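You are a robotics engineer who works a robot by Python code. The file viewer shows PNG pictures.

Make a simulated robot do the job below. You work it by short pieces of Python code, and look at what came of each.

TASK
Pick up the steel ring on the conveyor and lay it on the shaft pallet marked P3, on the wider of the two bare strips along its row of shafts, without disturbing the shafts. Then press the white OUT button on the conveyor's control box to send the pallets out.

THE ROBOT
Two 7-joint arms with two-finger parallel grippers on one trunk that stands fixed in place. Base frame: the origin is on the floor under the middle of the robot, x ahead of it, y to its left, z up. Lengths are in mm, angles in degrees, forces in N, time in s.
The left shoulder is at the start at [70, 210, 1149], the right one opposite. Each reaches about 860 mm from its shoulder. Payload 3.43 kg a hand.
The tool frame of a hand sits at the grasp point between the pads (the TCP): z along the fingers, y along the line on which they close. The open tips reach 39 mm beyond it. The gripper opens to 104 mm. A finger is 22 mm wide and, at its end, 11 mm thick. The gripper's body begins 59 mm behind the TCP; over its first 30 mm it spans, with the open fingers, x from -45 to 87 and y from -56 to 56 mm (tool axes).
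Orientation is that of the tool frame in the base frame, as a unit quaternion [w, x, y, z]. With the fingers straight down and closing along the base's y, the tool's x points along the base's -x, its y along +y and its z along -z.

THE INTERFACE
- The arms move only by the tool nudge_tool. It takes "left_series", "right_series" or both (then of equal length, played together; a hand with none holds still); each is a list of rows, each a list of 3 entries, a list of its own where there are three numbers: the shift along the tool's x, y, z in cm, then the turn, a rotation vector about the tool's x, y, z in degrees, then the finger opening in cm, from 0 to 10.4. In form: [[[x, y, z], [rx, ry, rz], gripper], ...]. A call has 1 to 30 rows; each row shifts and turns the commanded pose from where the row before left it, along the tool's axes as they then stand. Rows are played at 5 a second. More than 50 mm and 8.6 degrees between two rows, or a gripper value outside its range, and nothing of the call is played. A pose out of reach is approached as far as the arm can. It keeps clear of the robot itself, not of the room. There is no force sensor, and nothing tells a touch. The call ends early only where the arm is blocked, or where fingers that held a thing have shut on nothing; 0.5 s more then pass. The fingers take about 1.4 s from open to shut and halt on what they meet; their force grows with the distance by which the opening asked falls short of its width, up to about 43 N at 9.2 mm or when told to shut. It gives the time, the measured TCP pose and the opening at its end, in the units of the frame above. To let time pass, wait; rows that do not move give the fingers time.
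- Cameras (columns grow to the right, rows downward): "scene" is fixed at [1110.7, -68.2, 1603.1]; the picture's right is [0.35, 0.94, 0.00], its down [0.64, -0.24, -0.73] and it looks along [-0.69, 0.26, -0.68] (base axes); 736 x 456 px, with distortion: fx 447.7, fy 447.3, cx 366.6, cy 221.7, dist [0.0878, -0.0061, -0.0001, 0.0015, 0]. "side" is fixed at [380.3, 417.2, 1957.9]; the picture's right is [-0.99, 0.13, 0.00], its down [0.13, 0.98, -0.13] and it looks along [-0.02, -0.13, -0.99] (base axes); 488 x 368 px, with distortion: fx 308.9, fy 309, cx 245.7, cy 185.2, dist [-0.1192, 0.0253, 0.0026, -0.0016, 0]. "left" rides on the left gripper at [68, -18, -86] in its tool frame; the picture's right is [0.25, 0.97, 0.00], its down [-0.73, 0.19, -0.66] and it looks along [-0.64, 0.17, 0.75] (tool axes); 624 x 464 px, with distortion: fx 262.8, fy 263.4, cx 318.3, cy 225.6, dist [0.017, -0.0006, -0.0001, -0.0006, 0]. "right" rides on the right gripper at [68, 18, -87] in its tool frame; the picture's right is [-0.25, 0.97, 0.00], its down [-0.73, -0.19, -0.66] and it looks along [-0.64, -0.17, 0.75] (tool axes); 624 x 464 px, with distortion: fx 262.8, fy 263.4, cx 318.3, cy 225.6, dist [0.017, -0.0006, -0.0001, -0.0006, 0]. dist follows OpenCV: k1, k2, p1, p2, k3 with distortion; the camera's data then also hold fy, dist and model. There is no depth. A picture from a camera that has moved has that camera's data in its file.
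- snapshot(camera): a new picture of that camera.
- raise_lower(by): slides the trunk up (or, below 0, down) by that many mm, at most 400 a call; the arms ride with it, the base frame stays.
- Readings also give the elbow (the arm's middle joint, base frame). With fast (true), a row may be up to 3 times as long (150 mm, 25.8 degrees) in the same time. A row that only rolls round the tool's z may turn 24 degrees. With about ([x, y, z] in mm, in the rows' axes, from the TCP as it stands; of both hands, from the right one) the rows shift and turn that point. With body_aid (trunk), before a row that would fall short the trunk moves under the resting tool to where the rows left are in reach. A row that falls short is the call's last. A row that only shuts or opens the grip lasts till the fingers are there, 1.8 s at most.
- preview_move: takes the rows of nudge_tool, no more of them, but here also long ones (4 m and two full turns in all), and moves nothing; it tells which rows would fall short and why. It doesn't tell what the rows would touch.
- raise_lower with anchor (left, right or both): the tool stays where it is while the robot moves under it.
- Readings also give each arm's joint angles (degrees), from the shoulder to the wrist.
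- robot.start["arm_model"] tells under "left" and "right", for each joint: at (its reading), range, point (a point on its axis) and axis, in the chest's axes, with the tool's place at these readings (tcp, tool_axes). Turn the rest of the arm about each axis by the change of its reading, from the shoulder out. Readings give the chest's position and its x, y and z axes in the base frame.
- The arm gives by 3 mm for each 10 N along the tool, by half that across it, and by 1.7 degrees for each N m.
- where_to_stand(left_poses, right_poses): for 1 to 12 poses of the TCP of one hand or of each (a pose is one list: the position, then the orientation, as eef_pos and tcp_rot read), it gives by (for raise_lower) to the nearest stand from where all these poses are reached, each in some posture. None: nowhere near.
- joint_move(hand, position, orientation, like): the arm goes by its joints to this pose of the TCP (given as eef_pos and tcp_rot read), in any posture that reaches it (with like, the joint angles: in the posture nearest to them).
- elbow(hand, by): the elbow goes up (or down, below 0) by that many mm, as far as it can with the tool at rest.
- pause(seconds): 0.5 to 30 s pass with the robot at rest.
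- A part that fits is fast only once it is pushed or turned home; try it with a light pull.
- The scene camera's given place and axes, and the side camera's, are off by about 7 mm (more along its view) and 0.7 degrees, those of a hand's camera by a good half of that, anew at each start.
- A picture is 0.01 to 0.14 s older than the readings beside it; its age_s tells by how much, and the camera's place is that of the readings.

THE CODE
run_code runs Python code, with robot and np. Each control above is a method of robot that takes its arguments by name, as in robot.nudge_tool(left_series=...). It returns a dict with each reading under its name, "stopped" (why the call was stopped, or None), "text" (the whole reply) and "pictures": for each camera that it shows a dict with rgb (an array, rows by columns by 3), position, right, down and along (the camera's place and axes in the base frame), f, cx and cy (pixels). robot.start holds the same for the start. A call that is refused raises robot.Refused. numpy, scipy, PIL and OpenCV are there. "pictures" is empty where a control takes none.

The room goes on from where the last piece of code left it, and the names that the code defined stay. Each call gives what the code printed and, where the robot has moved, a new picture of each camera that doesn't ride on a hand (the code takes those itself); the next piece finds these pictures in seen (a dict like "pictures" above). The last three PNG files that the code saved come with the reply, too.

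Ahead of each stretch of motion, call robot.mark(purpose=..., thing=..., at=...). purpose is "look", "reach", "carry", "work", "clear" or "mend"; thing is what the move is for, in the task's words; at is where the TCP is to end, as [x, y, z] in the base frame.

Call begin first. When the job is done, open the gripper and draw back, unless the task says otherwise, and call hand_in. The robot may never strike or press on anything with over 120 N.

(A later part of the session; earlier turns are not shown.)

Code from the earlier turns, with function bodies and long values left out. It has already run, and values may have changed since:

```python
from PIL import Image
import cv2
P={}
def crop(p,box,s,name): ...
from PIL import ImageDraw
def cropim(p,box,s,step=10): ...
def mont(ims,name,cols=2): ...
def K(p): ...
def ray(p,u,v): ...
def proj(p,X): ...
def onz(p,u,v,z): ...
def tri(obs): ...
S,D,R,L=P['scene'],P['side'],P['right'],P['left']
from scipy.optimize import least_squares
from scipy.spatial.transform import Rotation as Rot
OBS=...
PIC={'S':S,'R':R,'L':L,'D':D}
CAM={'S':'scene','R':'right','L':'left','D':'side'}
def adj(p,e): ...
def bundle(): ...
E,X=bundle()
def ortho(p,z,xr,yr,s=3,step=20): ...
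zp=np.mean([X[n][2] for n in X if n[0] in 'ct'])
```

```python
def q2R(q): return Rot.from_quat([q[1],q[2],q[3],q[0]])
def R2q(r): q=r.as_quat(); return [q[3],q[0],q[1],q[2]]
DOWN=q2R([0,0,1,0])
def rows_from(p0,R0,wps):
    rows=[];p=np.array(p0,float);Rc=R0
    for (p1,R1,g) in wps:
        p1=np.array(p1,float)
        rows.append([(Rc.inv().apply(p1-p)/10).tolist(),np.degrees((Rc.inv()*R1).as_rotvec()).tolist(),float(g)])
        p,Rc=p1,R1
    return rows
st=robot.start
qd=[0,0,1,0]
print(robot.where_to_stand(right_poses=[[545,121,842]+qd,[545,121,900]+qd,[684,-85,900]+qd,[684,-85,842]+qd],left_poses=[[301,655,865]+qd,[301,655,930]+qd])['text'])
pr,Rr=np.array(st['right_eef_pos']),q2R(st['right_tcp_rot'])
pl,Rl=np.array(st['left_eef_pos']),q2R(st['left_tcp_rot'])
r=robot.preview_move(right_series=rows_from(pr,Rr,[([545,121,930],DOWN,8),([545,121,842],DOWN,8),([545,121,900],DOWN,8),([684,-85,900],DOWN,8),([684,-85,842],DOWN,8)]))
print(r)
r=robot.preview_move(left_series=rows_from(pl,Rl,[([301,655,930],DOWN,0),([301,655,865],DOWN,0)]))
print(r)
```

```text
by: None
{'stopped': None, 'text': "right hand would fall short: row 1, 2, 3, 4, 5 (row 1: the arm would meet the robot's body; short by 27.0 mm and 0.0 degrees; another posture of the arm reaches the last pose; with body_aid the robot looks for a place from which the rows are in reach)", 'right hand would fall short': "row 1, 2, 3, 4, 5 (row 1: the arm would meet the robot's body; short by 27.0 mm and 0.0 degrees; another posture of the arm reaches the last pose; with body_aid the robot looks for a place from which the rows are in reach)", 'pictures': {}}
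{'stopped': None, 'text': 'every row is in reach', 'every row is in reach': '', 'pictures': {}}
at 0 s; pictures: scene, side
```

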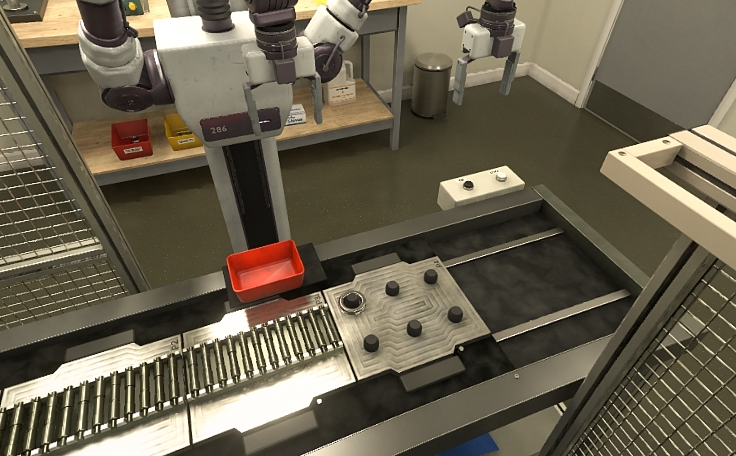

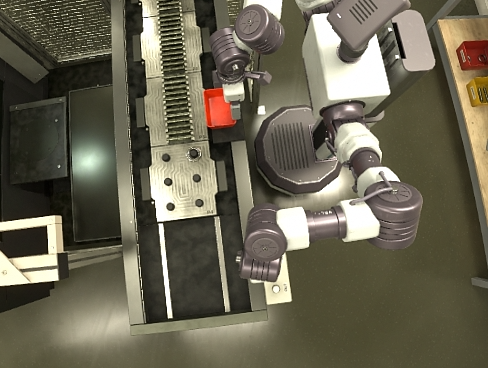

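```python
AM=st['arm_model']
CH=np.array(st['chest position']);CA=np.array(st['chest axes']).T
def fk(h,q,ch=CH,allp=False):
    m=AM[h];Rm=np.eye(3);t=np.zeros(3);pts=[]
    for i in range(7):
        a=np.array(m['axis'][i]);a/=np.linalg.norm(a);p=np.array(m['point'][i])
        pts.append(ch+CA@(Rm@p+t))
        Ri=Rot.from_rotvec(a*np.radians(q[i]-m['at'][i])).as_matrix()
        t=t+Rm@(p-Ri@p);Rm=Rm@Ri
    pos=ch+CA@(Rm@np.array(m['tcp'])+t);Ro=CA@Rm@np.array(m['tool_axes']).T
    return (pos,Ro,pts) if allp else (pos,Ro)
for h in ['left','right']:
    best=0
    for q4 in [2,10,20,30,40,50,60]:
        ds=[]
        for q5 in [-84,-45,0,45,84]:
            q=list(AM[h]['at']);q[3]=q4;q[4]=q5
            _,_,pts=fk(h,q,allp=True);ds.append(np.linalg.norm(pts[5]-pts[1]).round())
        print(h,q4,ds)
def ori(lean,yaw=0): return Rot.from_euler('z',yaw,degrees=True)*Rot.from_euler('y',-lean,degrees=True)*DOWN
print(ori(20).apply([0,0,1]))
def tcp_for(tip,Rr): return np.array(tip,float)-Rr.apply([0,0,33])
for lean in [0,10,15,20,25,30]:
  for yaw in [0,25]:
    Ra,Rb=ori(lean,yaw),ori(lean,0)
    a=tcp_for([545,121,811],Ra);b=tcp_for([684,-85,811],Rb);up=np.array([0,0,60])
    w=robot.where_to_stand(right_poses=[list(a)+R2q(Ra),list(a+up)+R2q(Ra),list(b+up)+R2q(Rb),list(b)+R2q(Rb)])['text']
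    r=robot.preview_move(right_series=rows_from(pr,Rr,[(a+up*1.5,Ra,8),(a,Ra,8),(a+up,Ra,8),(b+up,Rb,8),(b,Rb,8)]))
    print('R',lean,yaw,w,r['text'])
```

```text
left 2 [np.float64(592.0), np.float64(635.0), np.float64(655.0), np.float64(635.0), np.float64(592.0)]
left 10 [np.float64(594.0), np.float64(637.0), np.float64(657.0), np.float64(637.0), np.float64(594.0)]
left 20 [np.float64(593.0), np.float64(635.0), np.float64(655.0), np.float64(635.0), np.float64(593.0)]
left 30 [np.float64(588.0), np.float64(629.0), np.float64(648.0), np.float64(629.0), np.float64(588.0)]
left 40 [np.float64(578.0), np.float64(617.0), np.float64(636.0), np.float64(617.0), np.float64(578.0)]
left 50 [np.float64(564.0), np.float64(602.0), np.float64(619.0), np.float64(602.0), np.float64(564.0)]
left 60 [np.float64(547.0), np.float64(581.0), np.float64(597.0), np.float64(581.0), np.float64(547.0)]
right 2 [np.float64(592.0), np.float64(635.0), np.float64(655.0), np.float64(635.0), np.float64(592.0)]
right 10 [np.float64(594.0), np.float64(637.0), np.float64(657.0), np.float64(637.0), np.float64(594.0)]
right 20 [np.float64(593.0), np.float64(635.0), np.float64(655.0), np.float64(635.0), np.float64(593.0)]
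right 30 [np.float64(588.0), np.float64(629.0), np.float64(648.0), np.float64(629.0), np.float64(588.0)]
right 40 [np.float64(578.0), np.float64(617.0), np.float64(636.0), np.float64(617.0), np.float64(578.0)]
right 50 [np.float64(564.0), np.float64(602.0), np.float64(619.0), np.float64(602.0), np.float64(564.0)]
right 60 [np.float64(547.0), np.float64(581.0), np.float64(597.0), np.float64(581.0), np.float64(547.0)]
[ 0.34202014  0.         -0.93969262]
R 0 0 by: None right hand would fall short: row 1, 2, 3, 4, 5 (row 1: the arm would meet the robot's body; short by 28.0 mm and 0.0 degrees; another posture of the arm reaches the last pose; with body_aid the robot looks for a place from which the rows are in reach)
R 0 25 by: None right hand would fall short: row 1, 2, 3, 4, 5 (row 1: the arm would meet the robot's body; short by 135.0 mm and 10.0 degrees; another posture of the arm reaches the last pose; with body_aid the robot looks for a place from which the rows are in reach)
R 10 0 by: -100.0 right hand would fall short: row 4, 5 (row 4: joint 3, 7 at its end (1 is at the shoulder); short by 146.0 mm and 0.0 degrees; another posture of the arm reaches the last pose; with body_aid the robot looks for a place from which the rows are in reach)
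R 10 25 by: -100.0 right hand would fall short: row 1, 2, 3, 4, 5 (row 1: the arm would meet the robot's body; short by 105.0 mm and 9.0 degrees; another posture of the arm reaches the last pose; with body_aid the robot looks for a place from which the rows are in reach)
R 15 0 by: -100.0 right hand would fall short: row 4, 5 (row 4: joint 3, 7 at its end (1 is at the shoulder); short by 125.0 mm and 0.0 degrees; another posture of the arm reaches the last pose; with body_aid the robot looks for a place from which the rows are in reach)
R 15 25 by: -100.0 right hand would fall short: row 1, 2, 3, 4, 5 (row 1: the arm would meet the robot's body; short by 89.0 mm and 8.0 degrees; another posture of the arm reaches the last pose; with body_aid the robot looks for a place from which the rows are in reach)
R 20 0 by: -100.0 right hand would fall short: row 4, 5 (row 4: joint 3, 7 at its end (1 is at the shoulder); short by 105.0 mm and 0.0 degrees; another posture of the arm reaches the last pose; with body_aid the robot looks for a place from which the rows are in reach)
R 20 25 by: -100.0 right hand would fall short: row 1, 2, 3, 4, 5 (row 1: the arm would meet the robot's body; short by 74.0 mm and 8.0 degrees; another posture of the arm reaches the last pose; with body_aid the robot looks for a place from which the rows are in reach)
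R 25 0 by: -100.0 right hand would fall short: row 4, 5 (row 4: joint 3, 7 at its end (1 is at the shoulder); short by 88.0 mm and 0.0 degrees; another posture of the arm reaches the last pose; with body_aid the robot looks for a place from which the rows are in reach)
R 25 25 by: -100.0 right hand would fall short: row 1, 2, 3, 4, 5 (row 1: the arm would meet the robot's body; short by 58.0 mm and 7.0 degrees; another posture of the arm reaches the last pose; with body_aid the robot looks for a place from which the rows are in reach)
R 30 0 by: 0.0 right hand would fall short: row 4, 5 (row 4: joint 3, 7 at its end (1 is at the shoulder); short by 71.0 mm and 0.0 degrees; another posture of the arm reaches the last pose; with body_aid the robot looks for a place from which the rows are in reach)
R 30 25 by: 0.0 right hand would fall short: row 1, 2, 3, 4, 5 (row 1: the arm would meet the robot's body; short by 41.0 mm and 5.0 degrees; another posture of the arm reaches the last pose; with body_aid the robot looks for a place from which the rows are in reach)
at 0 s; pictures: scene, side
```

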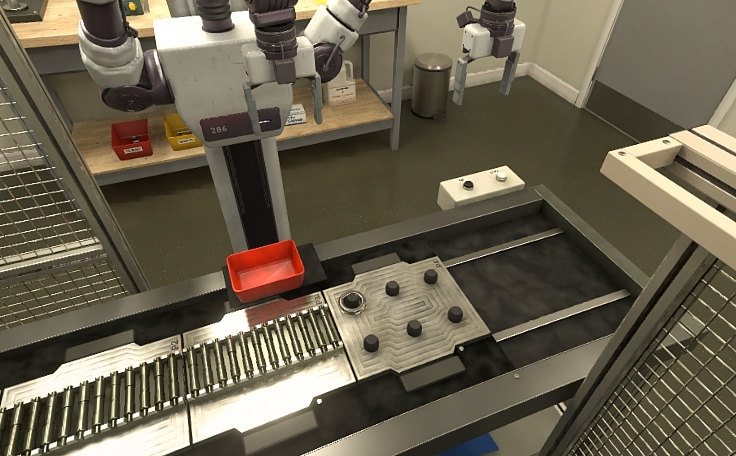

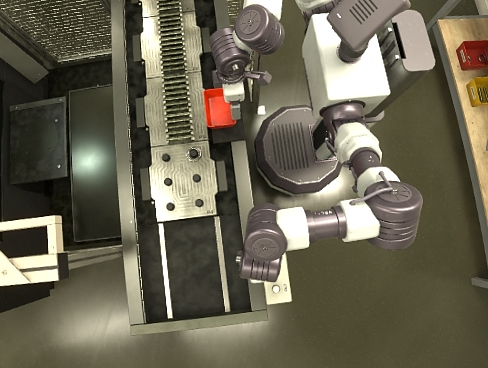

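```python
up=np.array([0,0,60.])
for h,(p0,R0) in {'left':(pl,Rl),'right':(pr,Rr)}.items():
 for lean in [15,20,25,30]:
  for ya,yb in [(0,0),(-10,-10),(-20,-20)]:
   for yy in [-50,-105]:
    Ra,Rb=ori(lean,ya),ori(lean,yb)
    a=tcp_for([545,121,811],Ra);b=tcp_for([684,yy,811],Rb)
    r=robot.preview_move(**{h+'_series':rows_from(p0,R0,[(a+up*1.5,Ra,8),(a,Ra,8),(a+up,Ra,8),(b+up,Rb,8),(b,Rb,8)])})
    print(h,lean,ya,yb,yy,r['text'][:150])
```

```text
row 1: joint 1, 2 at its end (1 is at the shoulder); short by 67.0 mm and 3.0 degrees; another posture 
left 15 0 0 -105 left hand would fall short: row 1, 2, 3, 4, 5 (row 1: joint 1, 2 at its end (1 is at the shoulder); short by 67.0 mm and 3.0 degrees; another posture 
left 15 -10 -10 -50 left hand would fall short: row 1, 2, 3, 4, 5 (row 1: joint 1, 2 at its end (1 is at the shoulder); short by 55.0 mm and 2.0 degrees; another posture 
left 15 -10 -10 -105 left hand would fall short: row 1, 2, 3, 4, 5 (row 1: joint 1, 2 at its end (1 is at the shoulder); short by 55.0 mm and 2.0 degrees; another posture 
left 15 -20 -20 -50 left hand would fall short: row 1, 2, 3, 4, 5 (row 1: joint 1, 2 at its end (1 is at the shoulder); short by 43.0 mm and 2.0 degrees; another posture 
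left 15 -20 -20 -105 left hand would fall short: row 1, 2, 3, 4, 5 (row 1: joint 1, 2 at its end (1 is at the shoulder); short by 43.0 mm and 2.0 degrees; another posture 
left 20 0 0 -50 left hand would fall short: row 1, 2, 3, 4, 5 (row 1: joint 1, 2, 7 at its end (1 is at the shoulder); short by 59.0 mm and 3.0 degrees; another postu
left 20 0 0 -105 left hand would fall short: row 1, 2, 3, 4, 5 (row 1: joint 1, 2, 7 at its end (1 is at the shoulder); short by 59.0 mm and 3.0 degrees; another postu
left 20 -10 -10 -50 left hand would fall short: row 1, 2, 3, 4, 5 (row 1: joint 1, 2 at its end (1 is at the shoulder); short by 43.0 mm and 2.0 degrees; another posture 
left 20 -10 -10 -105 left hand would fall short: row 1, 2, 3, 4, 5 (row 1: joint 1, 2 at its end (1 is at the shoulder); short by 43.0 mm and 2.0 degrees; another posture 
left 20 -20 -20 -50 left hand would fall short: row 1, 2, 3, 4, 5 (row 1: joint 1, 2 at its end (1 is at the shoulder); short by 28.0 mm and 2.0 degrees; another posture 
left 20 -20 -20 -105 left hand would fall short: row 1, 2, 3, 4, 5 (row 1: joint 1, 2 at its end (1 is at the shoulder); short by 28.0 mm and 2.0 degrees; another posture 
left 25 0 0 -50 left hand would fall short: row 1, 2, 3, 4, 5 (row 1: joint 1, 7 at its end (1 is at the shoulder); short by 100.0 mm and 5.0 degrees; another posture
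left 25 0 0 -105 left hand would fall short: row 1, 2, 3, 4, 5 (row 1: joint 1, 7 at its end (1 is at the shoulder); short by 100.0 mm and 5.0 degrees; another posture
left 25 -10 -10 -50 left hand would fall short: row 1, 2, 3, 4, 5 (row 1: joint 1, 2 at its end (1 is at the shoulder); short by 36.0 mm and 2.0 degrees; another posture 
left 25 -10 -10 -105 left hand would fall short: row 1, 2, 3, 4, 5 (row 1: joint 1, 2 at its end (1 is at the shoulder); short by 36.0 mm and 2.0 degrees; another posture 
left 25 -20 -20 -50 left hand would fall short: row 1, 2, 3, 4, 5 (row 1: joint 1, 2 at its end (1 is at the shoulder); short by 14.0 mm and 1.0 degrees; another posture 
left 25 -20 -20 -105 left hand would fall short: row 1, 2, 3, 4, 5 (row 1: joint 1, 2 at its end (1 is at the shoulder); short by 14.0 mm and 1.0 degrees; another posture 
left 30 0 0 -50 left hand would fall short: row 1, 2, 3, 4, 5 (row 1: joint 1, 5, 7 at its end (1 is at the shoulder); short by 126.0 mm and 8.0 degrees; another post
left 30 0 0 -105 left hand would fall short: row 1, 2, 3, 4, 5 (row 1: joint 1, 5, 7 at its end (1 is at the shoulder); short by 126.0 mm and 8.0 degrees; another post
left 30 -10 -10 -50 left hand would fall short: row 1, 2, 3, 4, 5 (row 1: joint 1, 2 at its end (1 is at the shoulder); short by 30.0 mm and 2.0 degrees; another posture 
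left 30 -10 -10 -105 left hand would fall short: row 1, 2, 3, 4, 5 (row 1: joint 1, 2 at its end (1 is at the shoulder); short by 30.0 mm and 2.0 degrees; another posture 
left 30 -20 -20 -50 left hand would fall short: row 1, 2, 3, 4, 5 (row 1: joint 1, 2 at its end (1 is at the shoulder); short by 4.0 mm and 0.0 degrees; another posture o
left 30 -20 -20 -105 left hand would fall short: row 1, 2, 3, 4, 5 (row 1: joint 1, 2 at its end (1 is at the shoulder); short by 4.0 mm and 0.0 degrees; another posture o
right 15 0 0 -50 right hand would fall short: row 4, 5 (row 4: joint 3, 7 at its end (1 is at the shoulder); short by 104.0 mm and 0.0 degrees; another posture of the 
right 15 0 0 -105 right hand would fall short: row 4, 5 (row 4: joint 3, 7 at its end (1 is at the shoulder); short by 138.0 mm and 0.0 degrees; another posture of the 
right 15 -10 -10 -50 right hand would fall short: row 4, 5 (row 4: joint 3, 7 at its end (1 is at the shoulder); short by 47.0 mm and 0.0 degrees; another posture of the a
right 15 -10 -10 -105 right hand would fall short: row 4, 5 (row 4: joint 3, 7 at its end (1 is at the shoulder); short by 76.0 mm and 0.0 degrees; another posture of the a
right 15 -20 -20 -50 right hand would fall short: row 5 (row 5: joint 3, 7 at its end (1 is at the shoulder); short by 30.0 mm and 1.0 degrees; another posture of the arm 
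right 15 -20 -20 -105 right hand would fall short: row 4, 5 (row 4: joint 3, 7 at its end (1 is at the shoulder); short by 20.0 mm and 0.0 degrees; another posture of the a
right 20 0 0 -50 right hand would fall short: row 4, 5 (row 4: joint 3, 7 at its end (1 is at the shoulder); short by 84.0 mm and 0.0 degrees; another posture of the a
right 20 0 0 -105 right hand would fall short: row 4, 5 (row 4: joint 3, 7 at its end (1 is at the shoulder); short by 119.0 mm and 0.0 degrees; another posture of the 
right 20 -10 -10 -50 right hand would fall short: row 4, 5 (row 4: joint 3, 7 at its end (1 is at the shoulder); short by 28.0 mm and 0.0 degrees; another posture of the a
right 20 -10 -10 -105 right hand would fall short: row 4, 5 (row 4: joint 3, 7 at its end (1 is at the shoulder); short by 55.0 mm and 0.0 degrees; another posture of the a
right 20 -20 -20 -50 right hand would fall short: row 1 (row 1: the arm would meet the robot's body; short by 22.0 mm and 2.0 degrees; another posture of the arm reaches t
right 20 -20 -20 -105 right hand would fall short: row 1 (row 1: the arm would meet the robot's body; short by 22.0 mm and 2.0 degrees; another posture of the arm reaches t
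right 25 0 0 -50 right hand would fall short: row 4, 5 (row 4: joint 3, 7 at its end (1 is at the shoulder); short by 67.0 mm and 0.0 degrees; another posture of the a
right 25 0 0 -105 right hand would fall short: row 4, 5 (row 4: joint 3, 7 at its end (1 is at the shoulder); short by 101.0 mm and 0.0 degrees; another posture of the 
right 25 -10 -10 -50 right hand would fall short: row 4, 5 (row 4: joint 3, 7 at its end (1 is at the shoulder); short by 7.0 mm and 0.0 degrees; another posture of the ar
right 25 -10 -10 -105 right hand would fall short: row 4, 5 (row 4: joint 3, 7 at its end (1 is at the shoulder); short by 35.0 mm and 0.0 degrees; another posture of the a
right 25 -20 -20 -50 right hand would fall short: row 1 (row 1: the arm would meet the robot's body; short by 33.0 mm and 3.0 degrees; another posture of the arm reaches t
right 25 -20 -20 -105 right hand would fall short: row 1 (row 1: the arm would meet the robot's body; short by 33.0 mm and 3.0 degrees; another posture of the arm reaches t
right 30 0 0 -50 right hand would fall short: row 4, 5 (row 4: joint 3, 7 at its end (1 is at the shoulder); short by 50.0 mm and 0.0 degrees; another posture of the a
right 30 0 0 -105 right hand would fall short: row 4, 5 (row 4: joint 3, 7 at its end (1 is at the shoulder); short by 86.0 mm and 0.0 degrees; another posture of the a
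right 30 -10 -10 -50 every row is in reach
right 30 -10 -10 -105 right hand would fall short: row 4, 5 (row 4: joint 3, 7 at its end (1 is at the shoulder); short by 18.0 mm and 0.0 degrees; another posture of the a
right 30 -20 -20 -50 right hand would fall short: row 1 (row 1: the arm would meet the robot's body; short by 56.0 mm and 6.0 degrees; another posture of the arm reaches t
right 30 -20 -20 -105 right hand would fall short: row 1 (row 1: the arm would meet the robot's body; short by 56.0 mm and 6.0 degrees; another posture of the arm reaches t
at 0 s; pictures: scene, side
```

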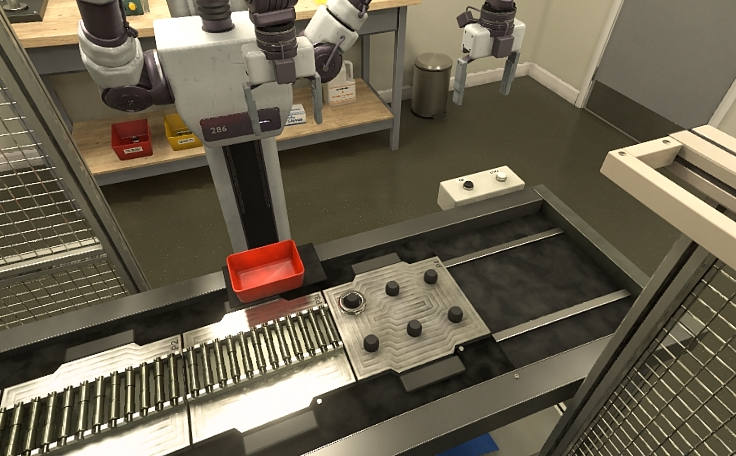

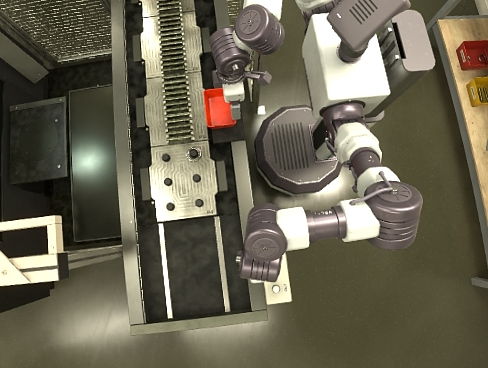

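```python
def ik(h,pos,Rr,q0,dz=0,w=0.02,fix=None):
    lo,hi=np.array(AM[h]['range']).T;q0=np.clip(np.array(q0,float),lo+1e-3,hi-1e-3)
    Rm=Rr.as_matrix()
    def f(q):
        p,Ro=fk(h,q,CH+[0,0,dz])
        e=Rot.from_matrix(Ro@Rm.T).as_rotvec()
        return np.r_[p-pos,e*300,w*(q-q0)]
    s=least_squares(f,q0,bounds=(lo,hi),max_nfev=40)
    return s.x,np.linalg.norm(s.fun[:6]),np.minimum(s.x-lo,hi-s.x).min()
rng=np.random.default_rng(0)
lo,hi=np.array(AM['right']['range']).T
import time
t0=time.time()
for nm,tip,yaw in [('pick',[545,121,811],0),('place',[684,-78,811],0)]:
    Rb=ori(20,yaw);b=tcp_for(tip,Rb);out=[]
    for k in range(45):
        q,e,m=ik('right',b,Rb,rng.uniform(lo,hi),dz=-60)
        if e<1: out.append((fk('right',q,CH+[0,0,-60],True)[2][3].round(),q.round(),round(m)))
    print(nm)
    for o in sorted(out,key=lambda o:-o[0][2]):print(*o)
print(time.time()-t0)
```

```text
pick
[ 386.  -80. 1191.] [ 110.  -17. -119.   80.  -62.    5. -172.] 0
[ 386.  -80. 1191.] [ 110.  -17. -119.   80.  -62.    5. -172.] 0
place
[ 420. -231. 1151.] [ 102.    8. -116.   66.  -62.    3.  151.] 21
[ 422. -235. 1140.] [ 100.    9. -111.   65.  -66.    0.  148.] 18
[ 424. -239. 1119.] [  96.   10. -100.   62.  -72.   -7.  143.] 12
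[ 424. -240. 1115.] [ 95.  10. -98.  62. -74.  -8. 142.] 10
[ 425. -240. 1082.] [ 88.  10. -81.  58. -82. -20. 135.] 2
[ 425. -240. 1081.] [ 88.  10. -81.  58. -82. -21. 135.] 2
[ 425. -239. 1073.] [ 86.  10. -77.  56. -84. -24. 133.] 0
[ 425. -239. 1073.] [ 86.  10. -77.  56. -84. -24. 133.] 0
[ 425. -239. 1073.] [ 86.  10. -77.  56. -84. -24. 133.] 0
[ 425. -239. 1073.] [ 86.  10. -77.  56. -84. -24. 133.] 0
[ 425. -239. 1073.] [ 86.  10. -77.  56. -84. -24. 133.] 0
[ 425. -239. 1073.] [ 86.  10. -77.  56. -84. -24. 133.] 0
[ 425. -239. 1073.] [ 86.  10. -77.  56. -84. -24. 133.] 0
[ 383. -160.  926.] [  59.   -5.  -39.   62.   73. -111.  -38.] 4
[ 371. -165.  903.] [  54.   -4.  -31.   70.   50. -108.  -20.] 7
[ 363. -136.  899.] [  52.  -12.    6.   70.  -49. -108.   49.] 7
[ 358. -140.  891.] [  51.  -11.    1.   73.  -37. -107.   40.] 8
[ 363. -165.  890.] [  51.   -5.  -25.   74.   31. -107.   -6.] 8
[ 362. -164.  889.] [  51.   -5.  -24.   74.   30. -107.   -5.] 8
[ 358. -141.  889.] [  50.  -11.   -0.   73.  -33. -107.   38.] 8
[ 357. -143.  887.] [  50.  -11.   -2.   74.  -29. -107.   35.] 8
[ 354. -152.  882.] [  49.   -8.  -10.   76.   -9. -106.   21.] 9
[ 355. -154.  881.] [  49.   -8.  -12.   76.   -3. -106.   17.] 9
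[ 355. -157.  881.] [  49.   -7.  -14.   76.    3. -106.   13.] 9
2.5709774494171143
at 0 s; pictures: none, as the robot has not moved
```

```python
from scipy.spatial.transform import Slerp
def seg(p0,R0,p1,R1,n,g0,g1,ease=False):
    sl=Slerp([0,1],Rot.concatenate([R0,R1]));out=[]
    for k in range(1,n+1):
        t=k/n
        if ease:t=0.5*t+0.5*(3*t*t-2*t**3)
        out.append((np.array(p0)*(1-t)+np.array(p1)*t,sl(min(t,1)),g0+(g1-g0)*t))
    return out
def short(t): return t.replace('right hand would fall short: ','').replace('(1 is at the shoulder)','').split('; another')[0][-95:]
for lean in [15,20,25]:
  for ya in [0,-5,-10]:
   for yb in [-15,-20,-25]:
    res=[]
    for dy in [0,8]:
        Ra,Rb=ori(lean,ya),ori(lean,yb)
        a=tcp_for([545,121+dy,808],Ra);b=tcp_for([686,-70-dy,808],Rb)
        w=seg(pr,Rr,a+up*1.3,Ra,10,10,8)+seg(a+up*1.3,Ra,a,Ra,3,8,8)+seg(a,Ra,a+up,Ra,2,8,8)+seg(a+up,Ra,b+up,Rb,8,8,8)+seg(b+up,Rb,b,Rb,3,8,8)
        res.append(short(robot.preview_move(right_series=rows_from(pr,Rr,w))['text']))
    print(lean,ya,yb,res)
```

```text
15 0 -15 ['row 22, 23, 26 (row 22: joint 3, 7 at its end ; short by 21.0 mm and 1.0 degrees', 'row 22, 23, 26 (row 22: joint 3, 7 at its end ; short by 22.0 mm and 1.0 degrees']
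15 0 -20 ['row 23 (row 23: joint 3, 7 at its end ; short by 18.0 mm and 1.0 degrees', 'row 23 (row 23: joint 3, 7 at its end ; short by 21.0 mm and 2.0 degrees']
15 0 -25 ['every row is in reach', 'every row is in reach']
15 -5 -15 ['row 22, 23, 26 (row 22: joint 3, 7 at its end ; short by 12.0 mm and 0.0 degrees', 'row 22, 23, 26 (row 22: joint 3, 7 at its end ; short by 17.0 mm and 0.0 degrees']
15 -5 -20 ['row 23 (row 23: joint 3, 7 at its end ; short by 11.0 mm and 1.0 degrees', 'row 23 (row 23: joint 3, 7 at its end ; short by 17.0 mm and 1.0 degrees']
15 -5 -25 ['every row is in reach', 'every row is in reach']
15 -10 -15 ['row 22, 23, 26 (row 22: joint 3, 7 at its end ; short by 9.0 mm and 0.0 degrees', 'row 22, 23, 26 (row 22: joint 3, 7 at its end ; short by 11.0 mm and 0.0 degrees']
15 -10 -20 ['row 23 (row 23: joint 3, 7 at its end ; short by 11.0 mm and 0.0 degrees', 'row 23 (row 23: joint 3, 7 at its end ; short by 12.0 mm and 0.0 degrees']
15 -10 -25 ['every row is in reach', 'every row is in reach']
20 0 -15 ['row 23, 26 (row 23: joint 3, 7 at its end ; short by 17.0 mm and 1.0 degrees', 'row 23, 26 (row 23: joint 3, 7 at its end ; short by 21.0 mm and 1.0 degrees']
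20 0 -20 ['every row is in reach', 'every row is in reach']
20 0 -25 ['every row is in reach', 'every row is in reach']
20 -5 -15 ['row 23, 26 (row 23: joint 3, 7 at its end ; short by 12.0 mm and 0.0 degrees', 'row 23, 26 (row 23: joint 3, 7 at its end ; short by 19.0 mm and 1.0 degrees']
20 -5 -20 ['every row is in reach', 'every row is in reach']
20 -5 -25 ['every row is in reach', 'every row is in reach']
20 -10 -15 ['row 23, 26 (row 23: joint 3, 7 at its end ; short by 11.0 mm and 0.0 degrees', 'row 23, 26 (row 23: joint 3, 7 at its end ; short by 16.0 mm and 0.0 degrees']
20 -10 -20 ['every row is in reach', 'every row is in reach']
20 -10 -25 ['every row is in reach', 'every row is in reach']
25 0 -15 ['every row is in reach', 'every row is in reach']
25 0 -20 ['every row is in reach', 'every row is in reach']
25 0 -25 ['every row is in reach', 'every row is in reach']
25 -5 -15 ['every row is in reach', 'every row is in reach']
25 -5 -20 ['every row is in reach', 'every row is in reach']
25 -5 -25 ['every row is in reach', 'every row is in reach']
25 -10 -15 ['every row is in reach', 'every row is in reach']
25 -10 -20 ['every row is in reach', 'every row is in reach']
25 -10 -25 ['every row is in reach', 'every row is in reach']
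at 0 s; pictures: scene, side
```

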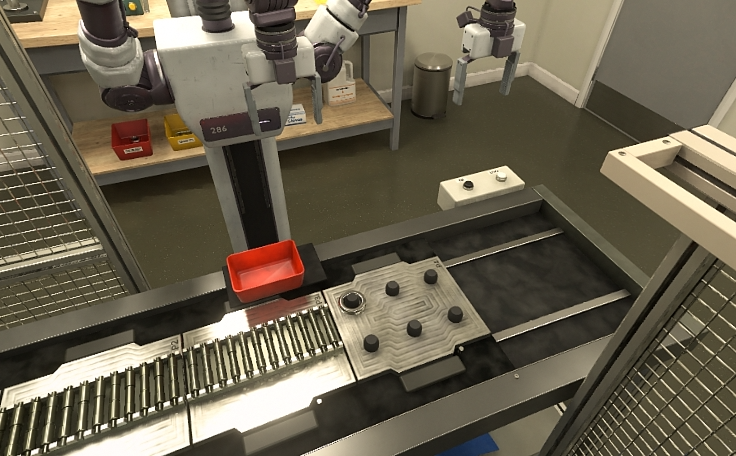

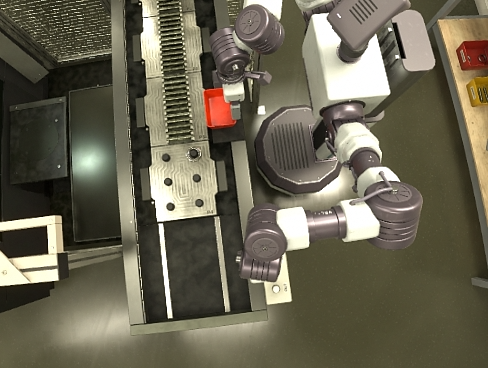

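```python
Sa,Ra_,La,Da=[adj(PIC[k],E[CAM[k]]) for k in 'SRLD']
for s_,r_ in [((292.5,239.5),(299.5,73.5)),((303.3,272),(318,143)),((233.3,292),(237,163.5)),((225.8,257.5),(206.5,101)),((326.5,278.8),(344.8,118))]:
    print(tri([(Sa,*s_),(Ra_,*r_)]))
RA,RB=ori(22,-5),ori(22,-20)
a=tcp_for([545,121,811],RA)
for c in [[87,-56,-59],[87,56,-59],[100,18,-87],[11,0,39],[-11,0,39]]: print(c,(a+RA.apply(c)).round())
mont([ortho(p,815,(500,590),(75,170),7,10) for p in (Sa,Da,Ra_,La)],'a.png')
cropim(S,(225,40,345,150),9).save('b.png')
cropim(S,(440,10,540,115),9).save('c.png')
```

```text
(array([372.4978832 ,  40.04970464, 865.63438445]), [array([-0.,  0.]), array([ 0.1, -0. ])])
(array([475.36380127,  38.4567519 , 864.35637162]), [array([ 0.6, -0.1]), array([-0.7,  0. ])])
(array([ 476.01255116, -107.39131862,  864.46725927]), [array([1. , 0.1]), array([-1.1,  0.1])])
(array([ 372.58484884, -107.02077311,  862.48112515]), [array([1.2, 0.2]), array([-1.8, -0. ])])
(array([466.58381981,  89.3924897 , 809.79247163]), [array([ 0.3, -0.1]), array([-0.4, -0. ])])
[87, -56, -59] [425.  75. 864.]
[87, 56, -59] [435. 187. 864.]
[100, 18, -87] [409. 151. 885.]
[11, 0, 39] [537. 122. 801.]
[-11, 0, 39] [557. 120. 810.]
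at 0 s; pictures: a.png, b.png, c.png
```

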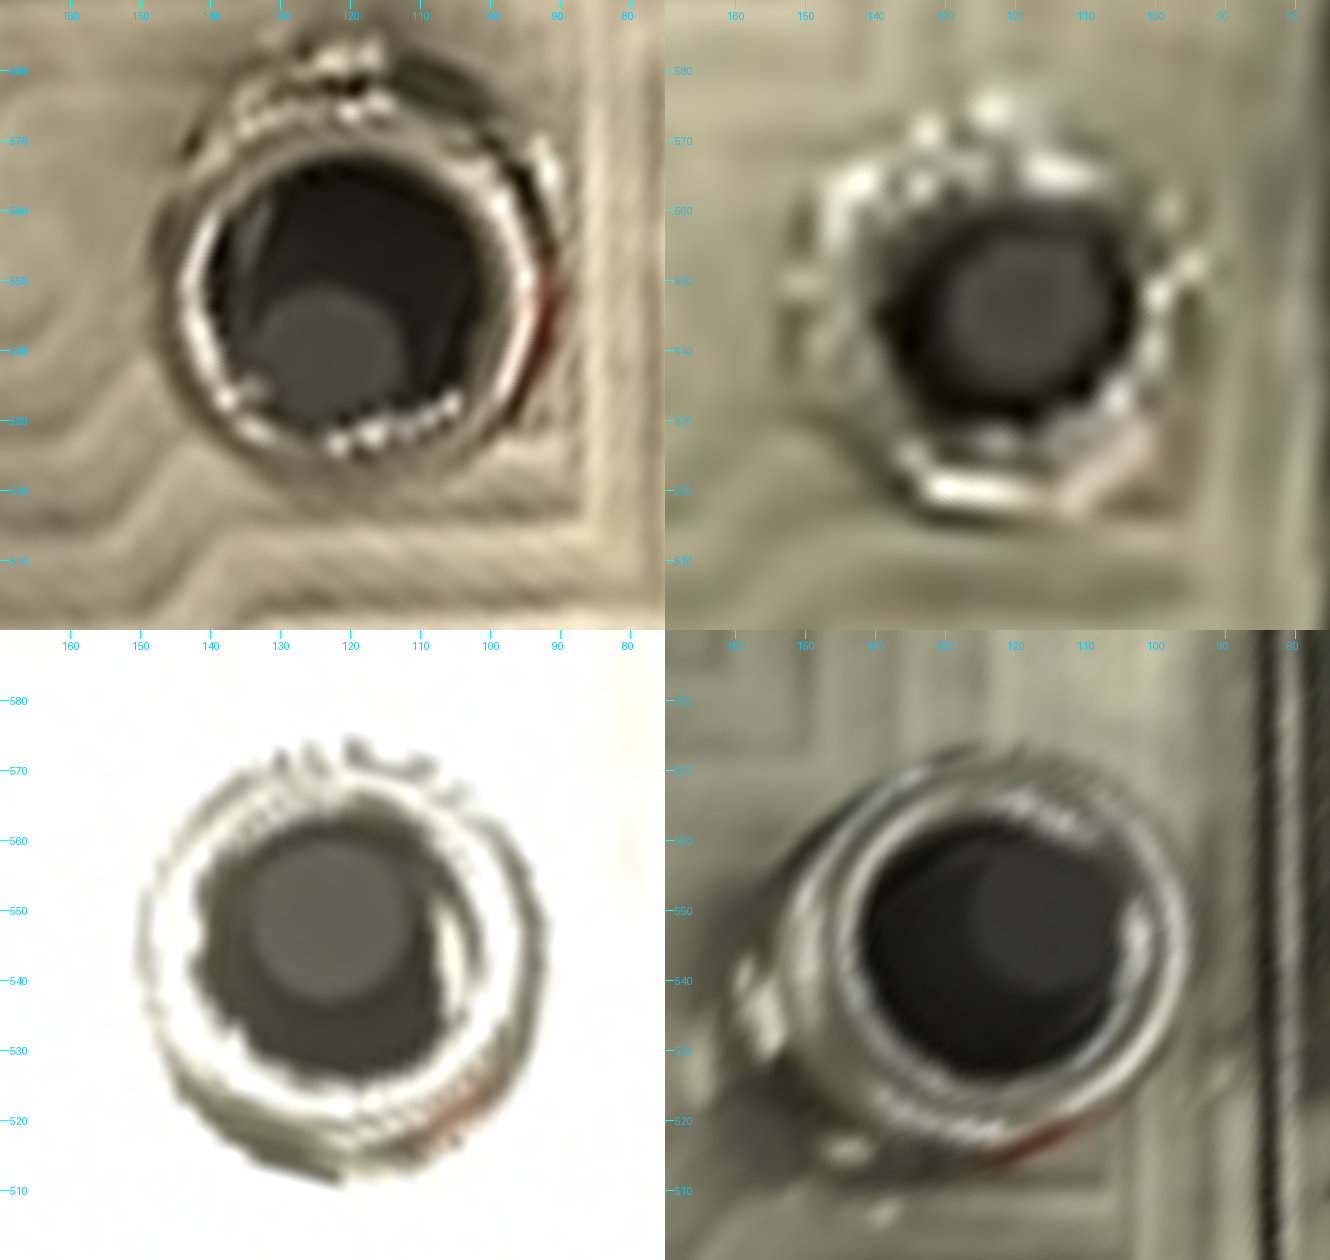

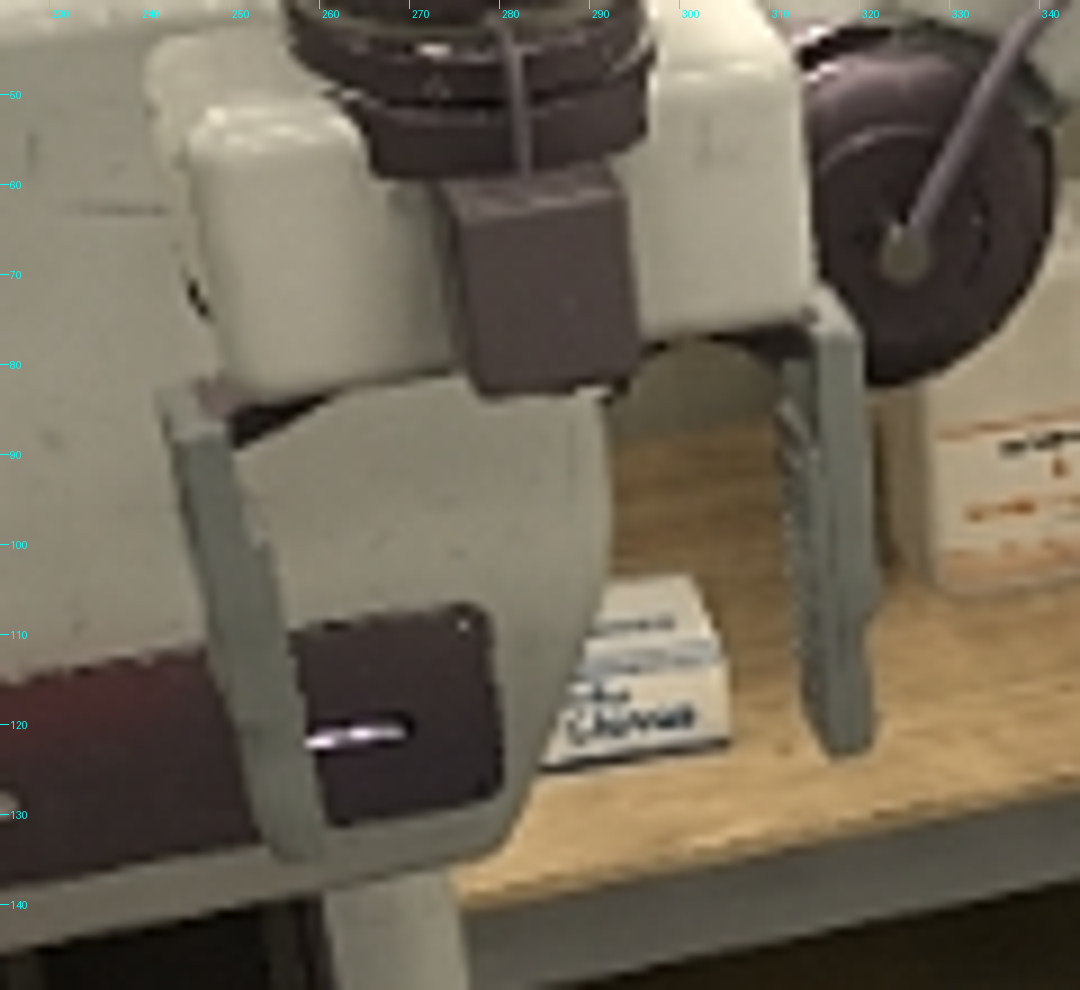

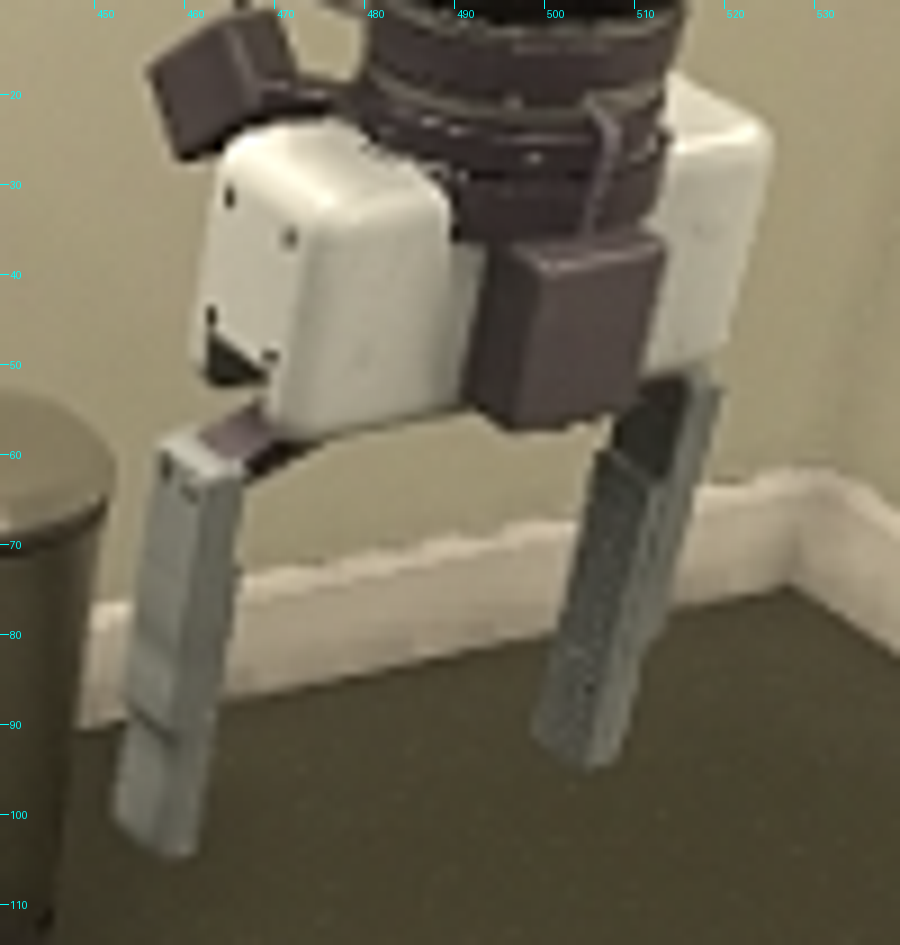

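```python
LEAN=20
RA,RB=ori(LEAN,-5),ori(LEAN,-21)
def bez(ctrl,R0,R1,n,g0,g1,rspan=(0,1)):
    ctrl=np.array(ctrl,float);sl=Slerp([0,1],Rot.concatenate([R0,R1]))
    def B(t):
        c=ctrl.copy()
        while len(c)>1:c=c[:-1]*(1-t)+c[1:]*t
        return c[0]
    T=np.linspace(0,1,200);pts=np.array([B(t) for t in T]);s=np.r_[0,np.cumsum(np.linalg.norm(np.diff(pts,axis=0),axis=1))];s/=s[-1]
    out=[]
    for k in range(1,n+1):
        t=k/n;t=0.4*t+0.6*(3*t*t-2*t**3)
        u=float(np.clip((t-rspan[0])/(rspan[1]-rspan[0]),0,1))
        out.append((B(np.interp(t,s,T)),sl(u),g0+(g1-g0)*min(1,t*1.3)))
    return out
a=tcp_for([545,121,811],RA);hov=a+[0,0,60]
w=bez([pr,hov+[-20,0,110],hov],Rr,RA,11,10.3,7.8)
rows=rows_from(pr,Rr,w)
b=tcp_for([686,-72,811],RB)
full=w+seg(hov,RA,a,RA,3,7.8,7.8)+seg(a,RA,a+[0,0,35],RA,2,7.8,7.8)+bez([a+[0,0,35],a+[0,0,80],b+[0,0,80],b+[0,0,40]],RA,RB,9,7.8,7.8,(0,.8))+seg(b+[0,0,40],RB,b,RB,3,7.8,7.8)
t=robot.preview_move(right_series=rows_from(pr,Rr,full))['text'];print(t)
print(max(np.linalg.norm(r[0]) for r in rows))
if t.startswith('every'):
    robot.mark(purpose='reach',thing='steel ring',at=a.round(1).tolist())
    r=robot.nudge_tool(right_series=rows);print(r['text'])
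    print(hov,R2q(RA))
    s1=robot.snapshot(camera='right');R1=s1['pictures']['right']
    cropim(R1,(0,0,624,464),2.2,20).save('a.png')
```

```text
every row is in reach
4.018433886996358
time: 3.5
left_eef_pos: [363.6, 486.6, 1165.8]
left_tcp_rot: [-0.001, 0.0, 1.0, -0.001]
left_opening: 104.0
left_joint angles: [-3.9, 141.9, 0.7, 96.5, -76.4, 50.6, 105.2]
left_elbow: [119.6, 429.3, 1424.2]
right_eef_pos: [532.2, 118.9, 901.1]
right_tcp_rot: [0.172, 0.04, 0.984, -0.006]
right_opening: 78.0
right_joint angles: [115.8, -20.1, -126.2, 82.1, -54.0, 10.7, -161.9]
right_elbow: [371.8, -65.4, 1275.4]
right joints allow a turn about the tool's z of: [350.0, -10.0]
trunk travel left (down, up): [-644.0, 296.0]
chest position: [3.4, 3.7, 1149.1]
chest axes: [[1.0, 0.0, -0.0033], [0.0, 1.0, -0.0026], [0.0033, 0.0026, 1.0]]
[533.75628444 121.98369765 902.00985649] [np.float64(0.1734829030790772), np.float64(0.042956710859025644), np.float64(0.9838704342468719), np.float64(-0.007574427126938522)]
at 4 s; pictures: scene, side, a.png
```

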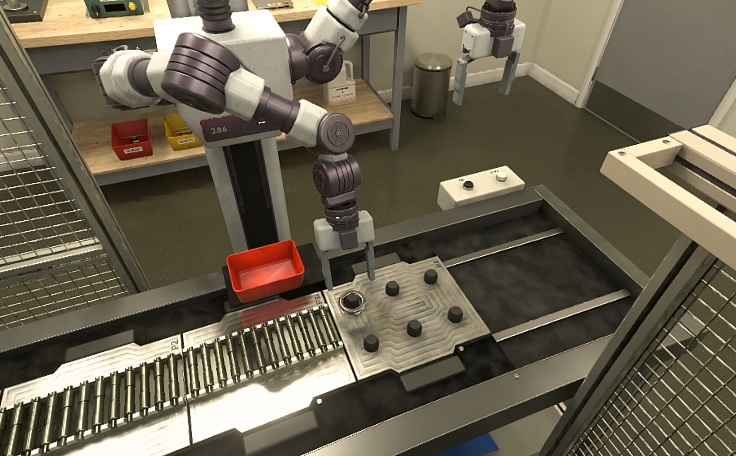

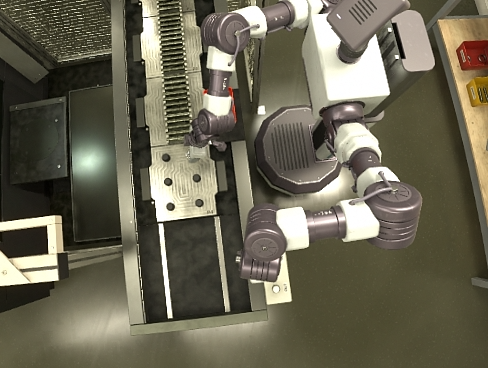

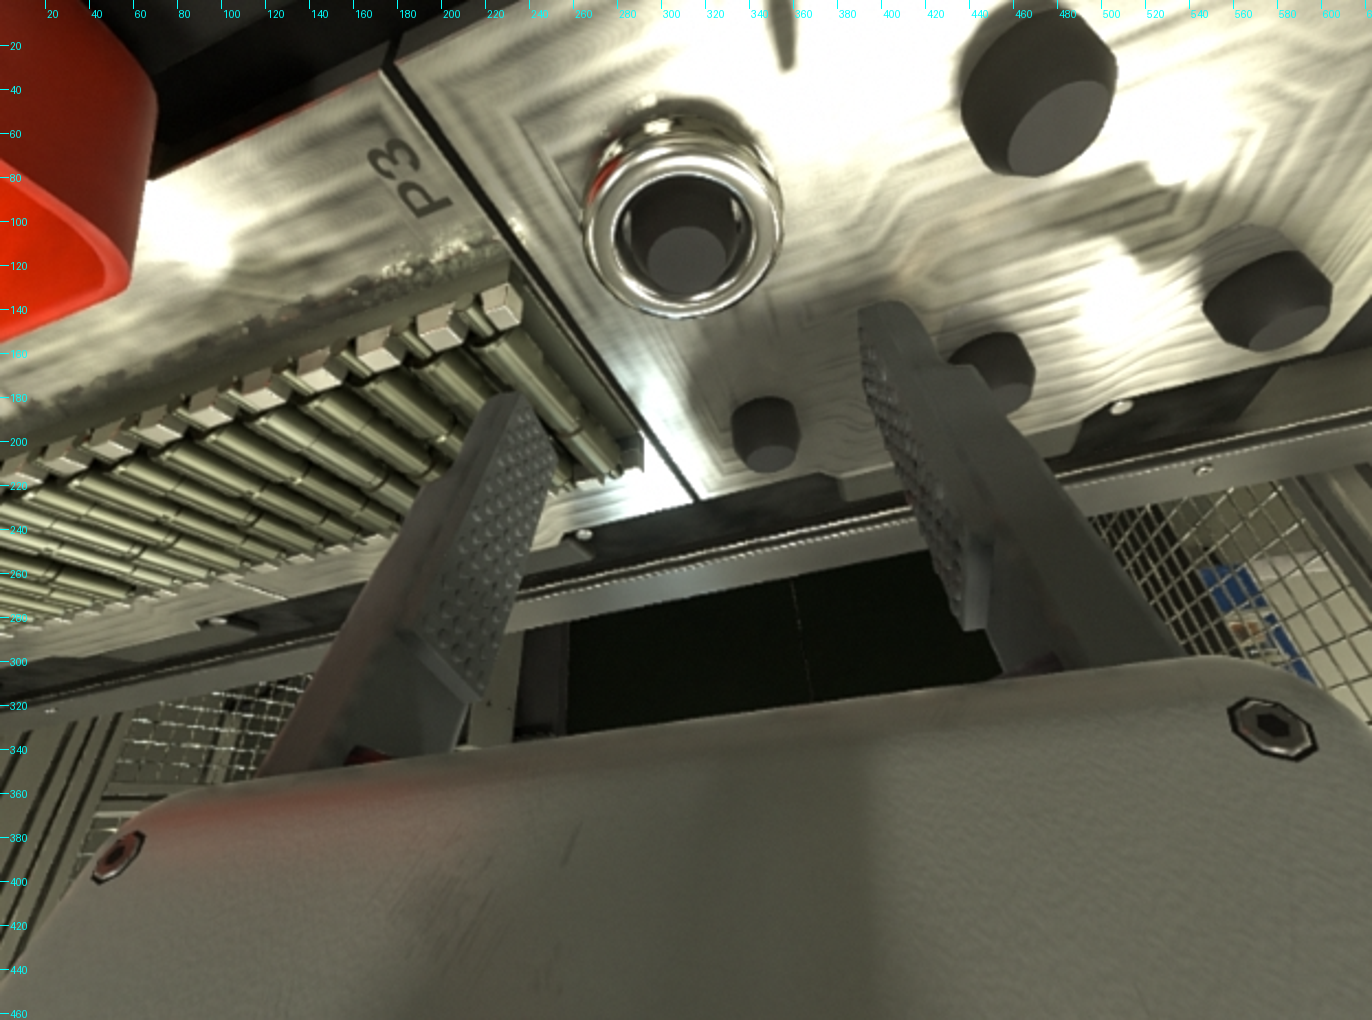

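```python
print(s1['text']);print({k:v for k,v in R1.items() if k!='rgb'})
def camtool(p,rd,h='right'):
    Rt=q2R(rd[h+'_tcp_rot']);return Rt.inv().apply(p['position']-np.array(rd[h+'_eef_pos'])).round(1),Rt.inv().apply([p['right'],p['down'],p['along']]).round(4)
rd1=r
print(camtool(R,st));print(camtool(R1,rd1));print(camtool(L,st,'left'))
S1=seen['scene'];D1=seen['side']
R1a=adj(R1,E['right'])
for n in X:
    if n[0] in 'cpt':print(n,proj(R1a,X[n]).round(1))
cropim(R1,(160,10,380,190),6).save('a.png')
cropim(R1,(300,20,620,240),4.5).save('b.png')
cropim(S1,(305,230,405,325),11).save('c.png')
```

```text
taken
{'position': array([439.8, 146.5, 960.3]), 'right': array([0.3148, 0.945 , 0.0875]), 'down': array([ 0.4478, -0.2291,  0.8643]), 'along': array([ 0.8369, -0.233 , -0.4953]), 'f': 262.8, 'cx': 318.3, 'cy': 225.6, 'fy': 263.4, 'dist': array([ 0.017 , -0.0006, -0.0001, -0.0006,  0.    ]), 'model': 'radial', 'age_s': 0.123}
(array([ 69.1,  18.2, -84.2]), array([[-0.2519,  0.9678,  0.0002],
       [-0.7307, -0.19  , -0.6558],
       [-0.6345, -0.1652,  0.755 ]]))
(array([ 68.7,  20.2, -87.6]), array([[-0.2524,  0.9675, -0.    ],
       [-0.7306, -0.1905, -0.6558],
       [-0.6346, -0.1656,  0.7549]]))
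(array([ 69.9, -14.1, -84.6]), array([[ 0.2525,  0.9676, -0.0007],
       [-0.7284,  0.1896, -0.6584],
       [-0.637 ,  0.1668,  0.7527]]))
c1 [[182.  31.]]
c2 [[1150.6 -466.6]]
c3 [[598.9 158.8]]
c4 [[318.3 227.1]]
p1 [[312.6 118.5]]
p2 [[478.9  60.2]]
p3 [[720.5 -29.6]]
p4 [[349.9 207.5]]
p5 [[454.7 180.8]]
p6 [[584.2 147.5]]
t1 [[330.9 -95.4]]
t2 [[ 744. -330.]]
t3 [[381.8 217.6]]
at 4 s; pictures: a.png, b.png, c.png
```

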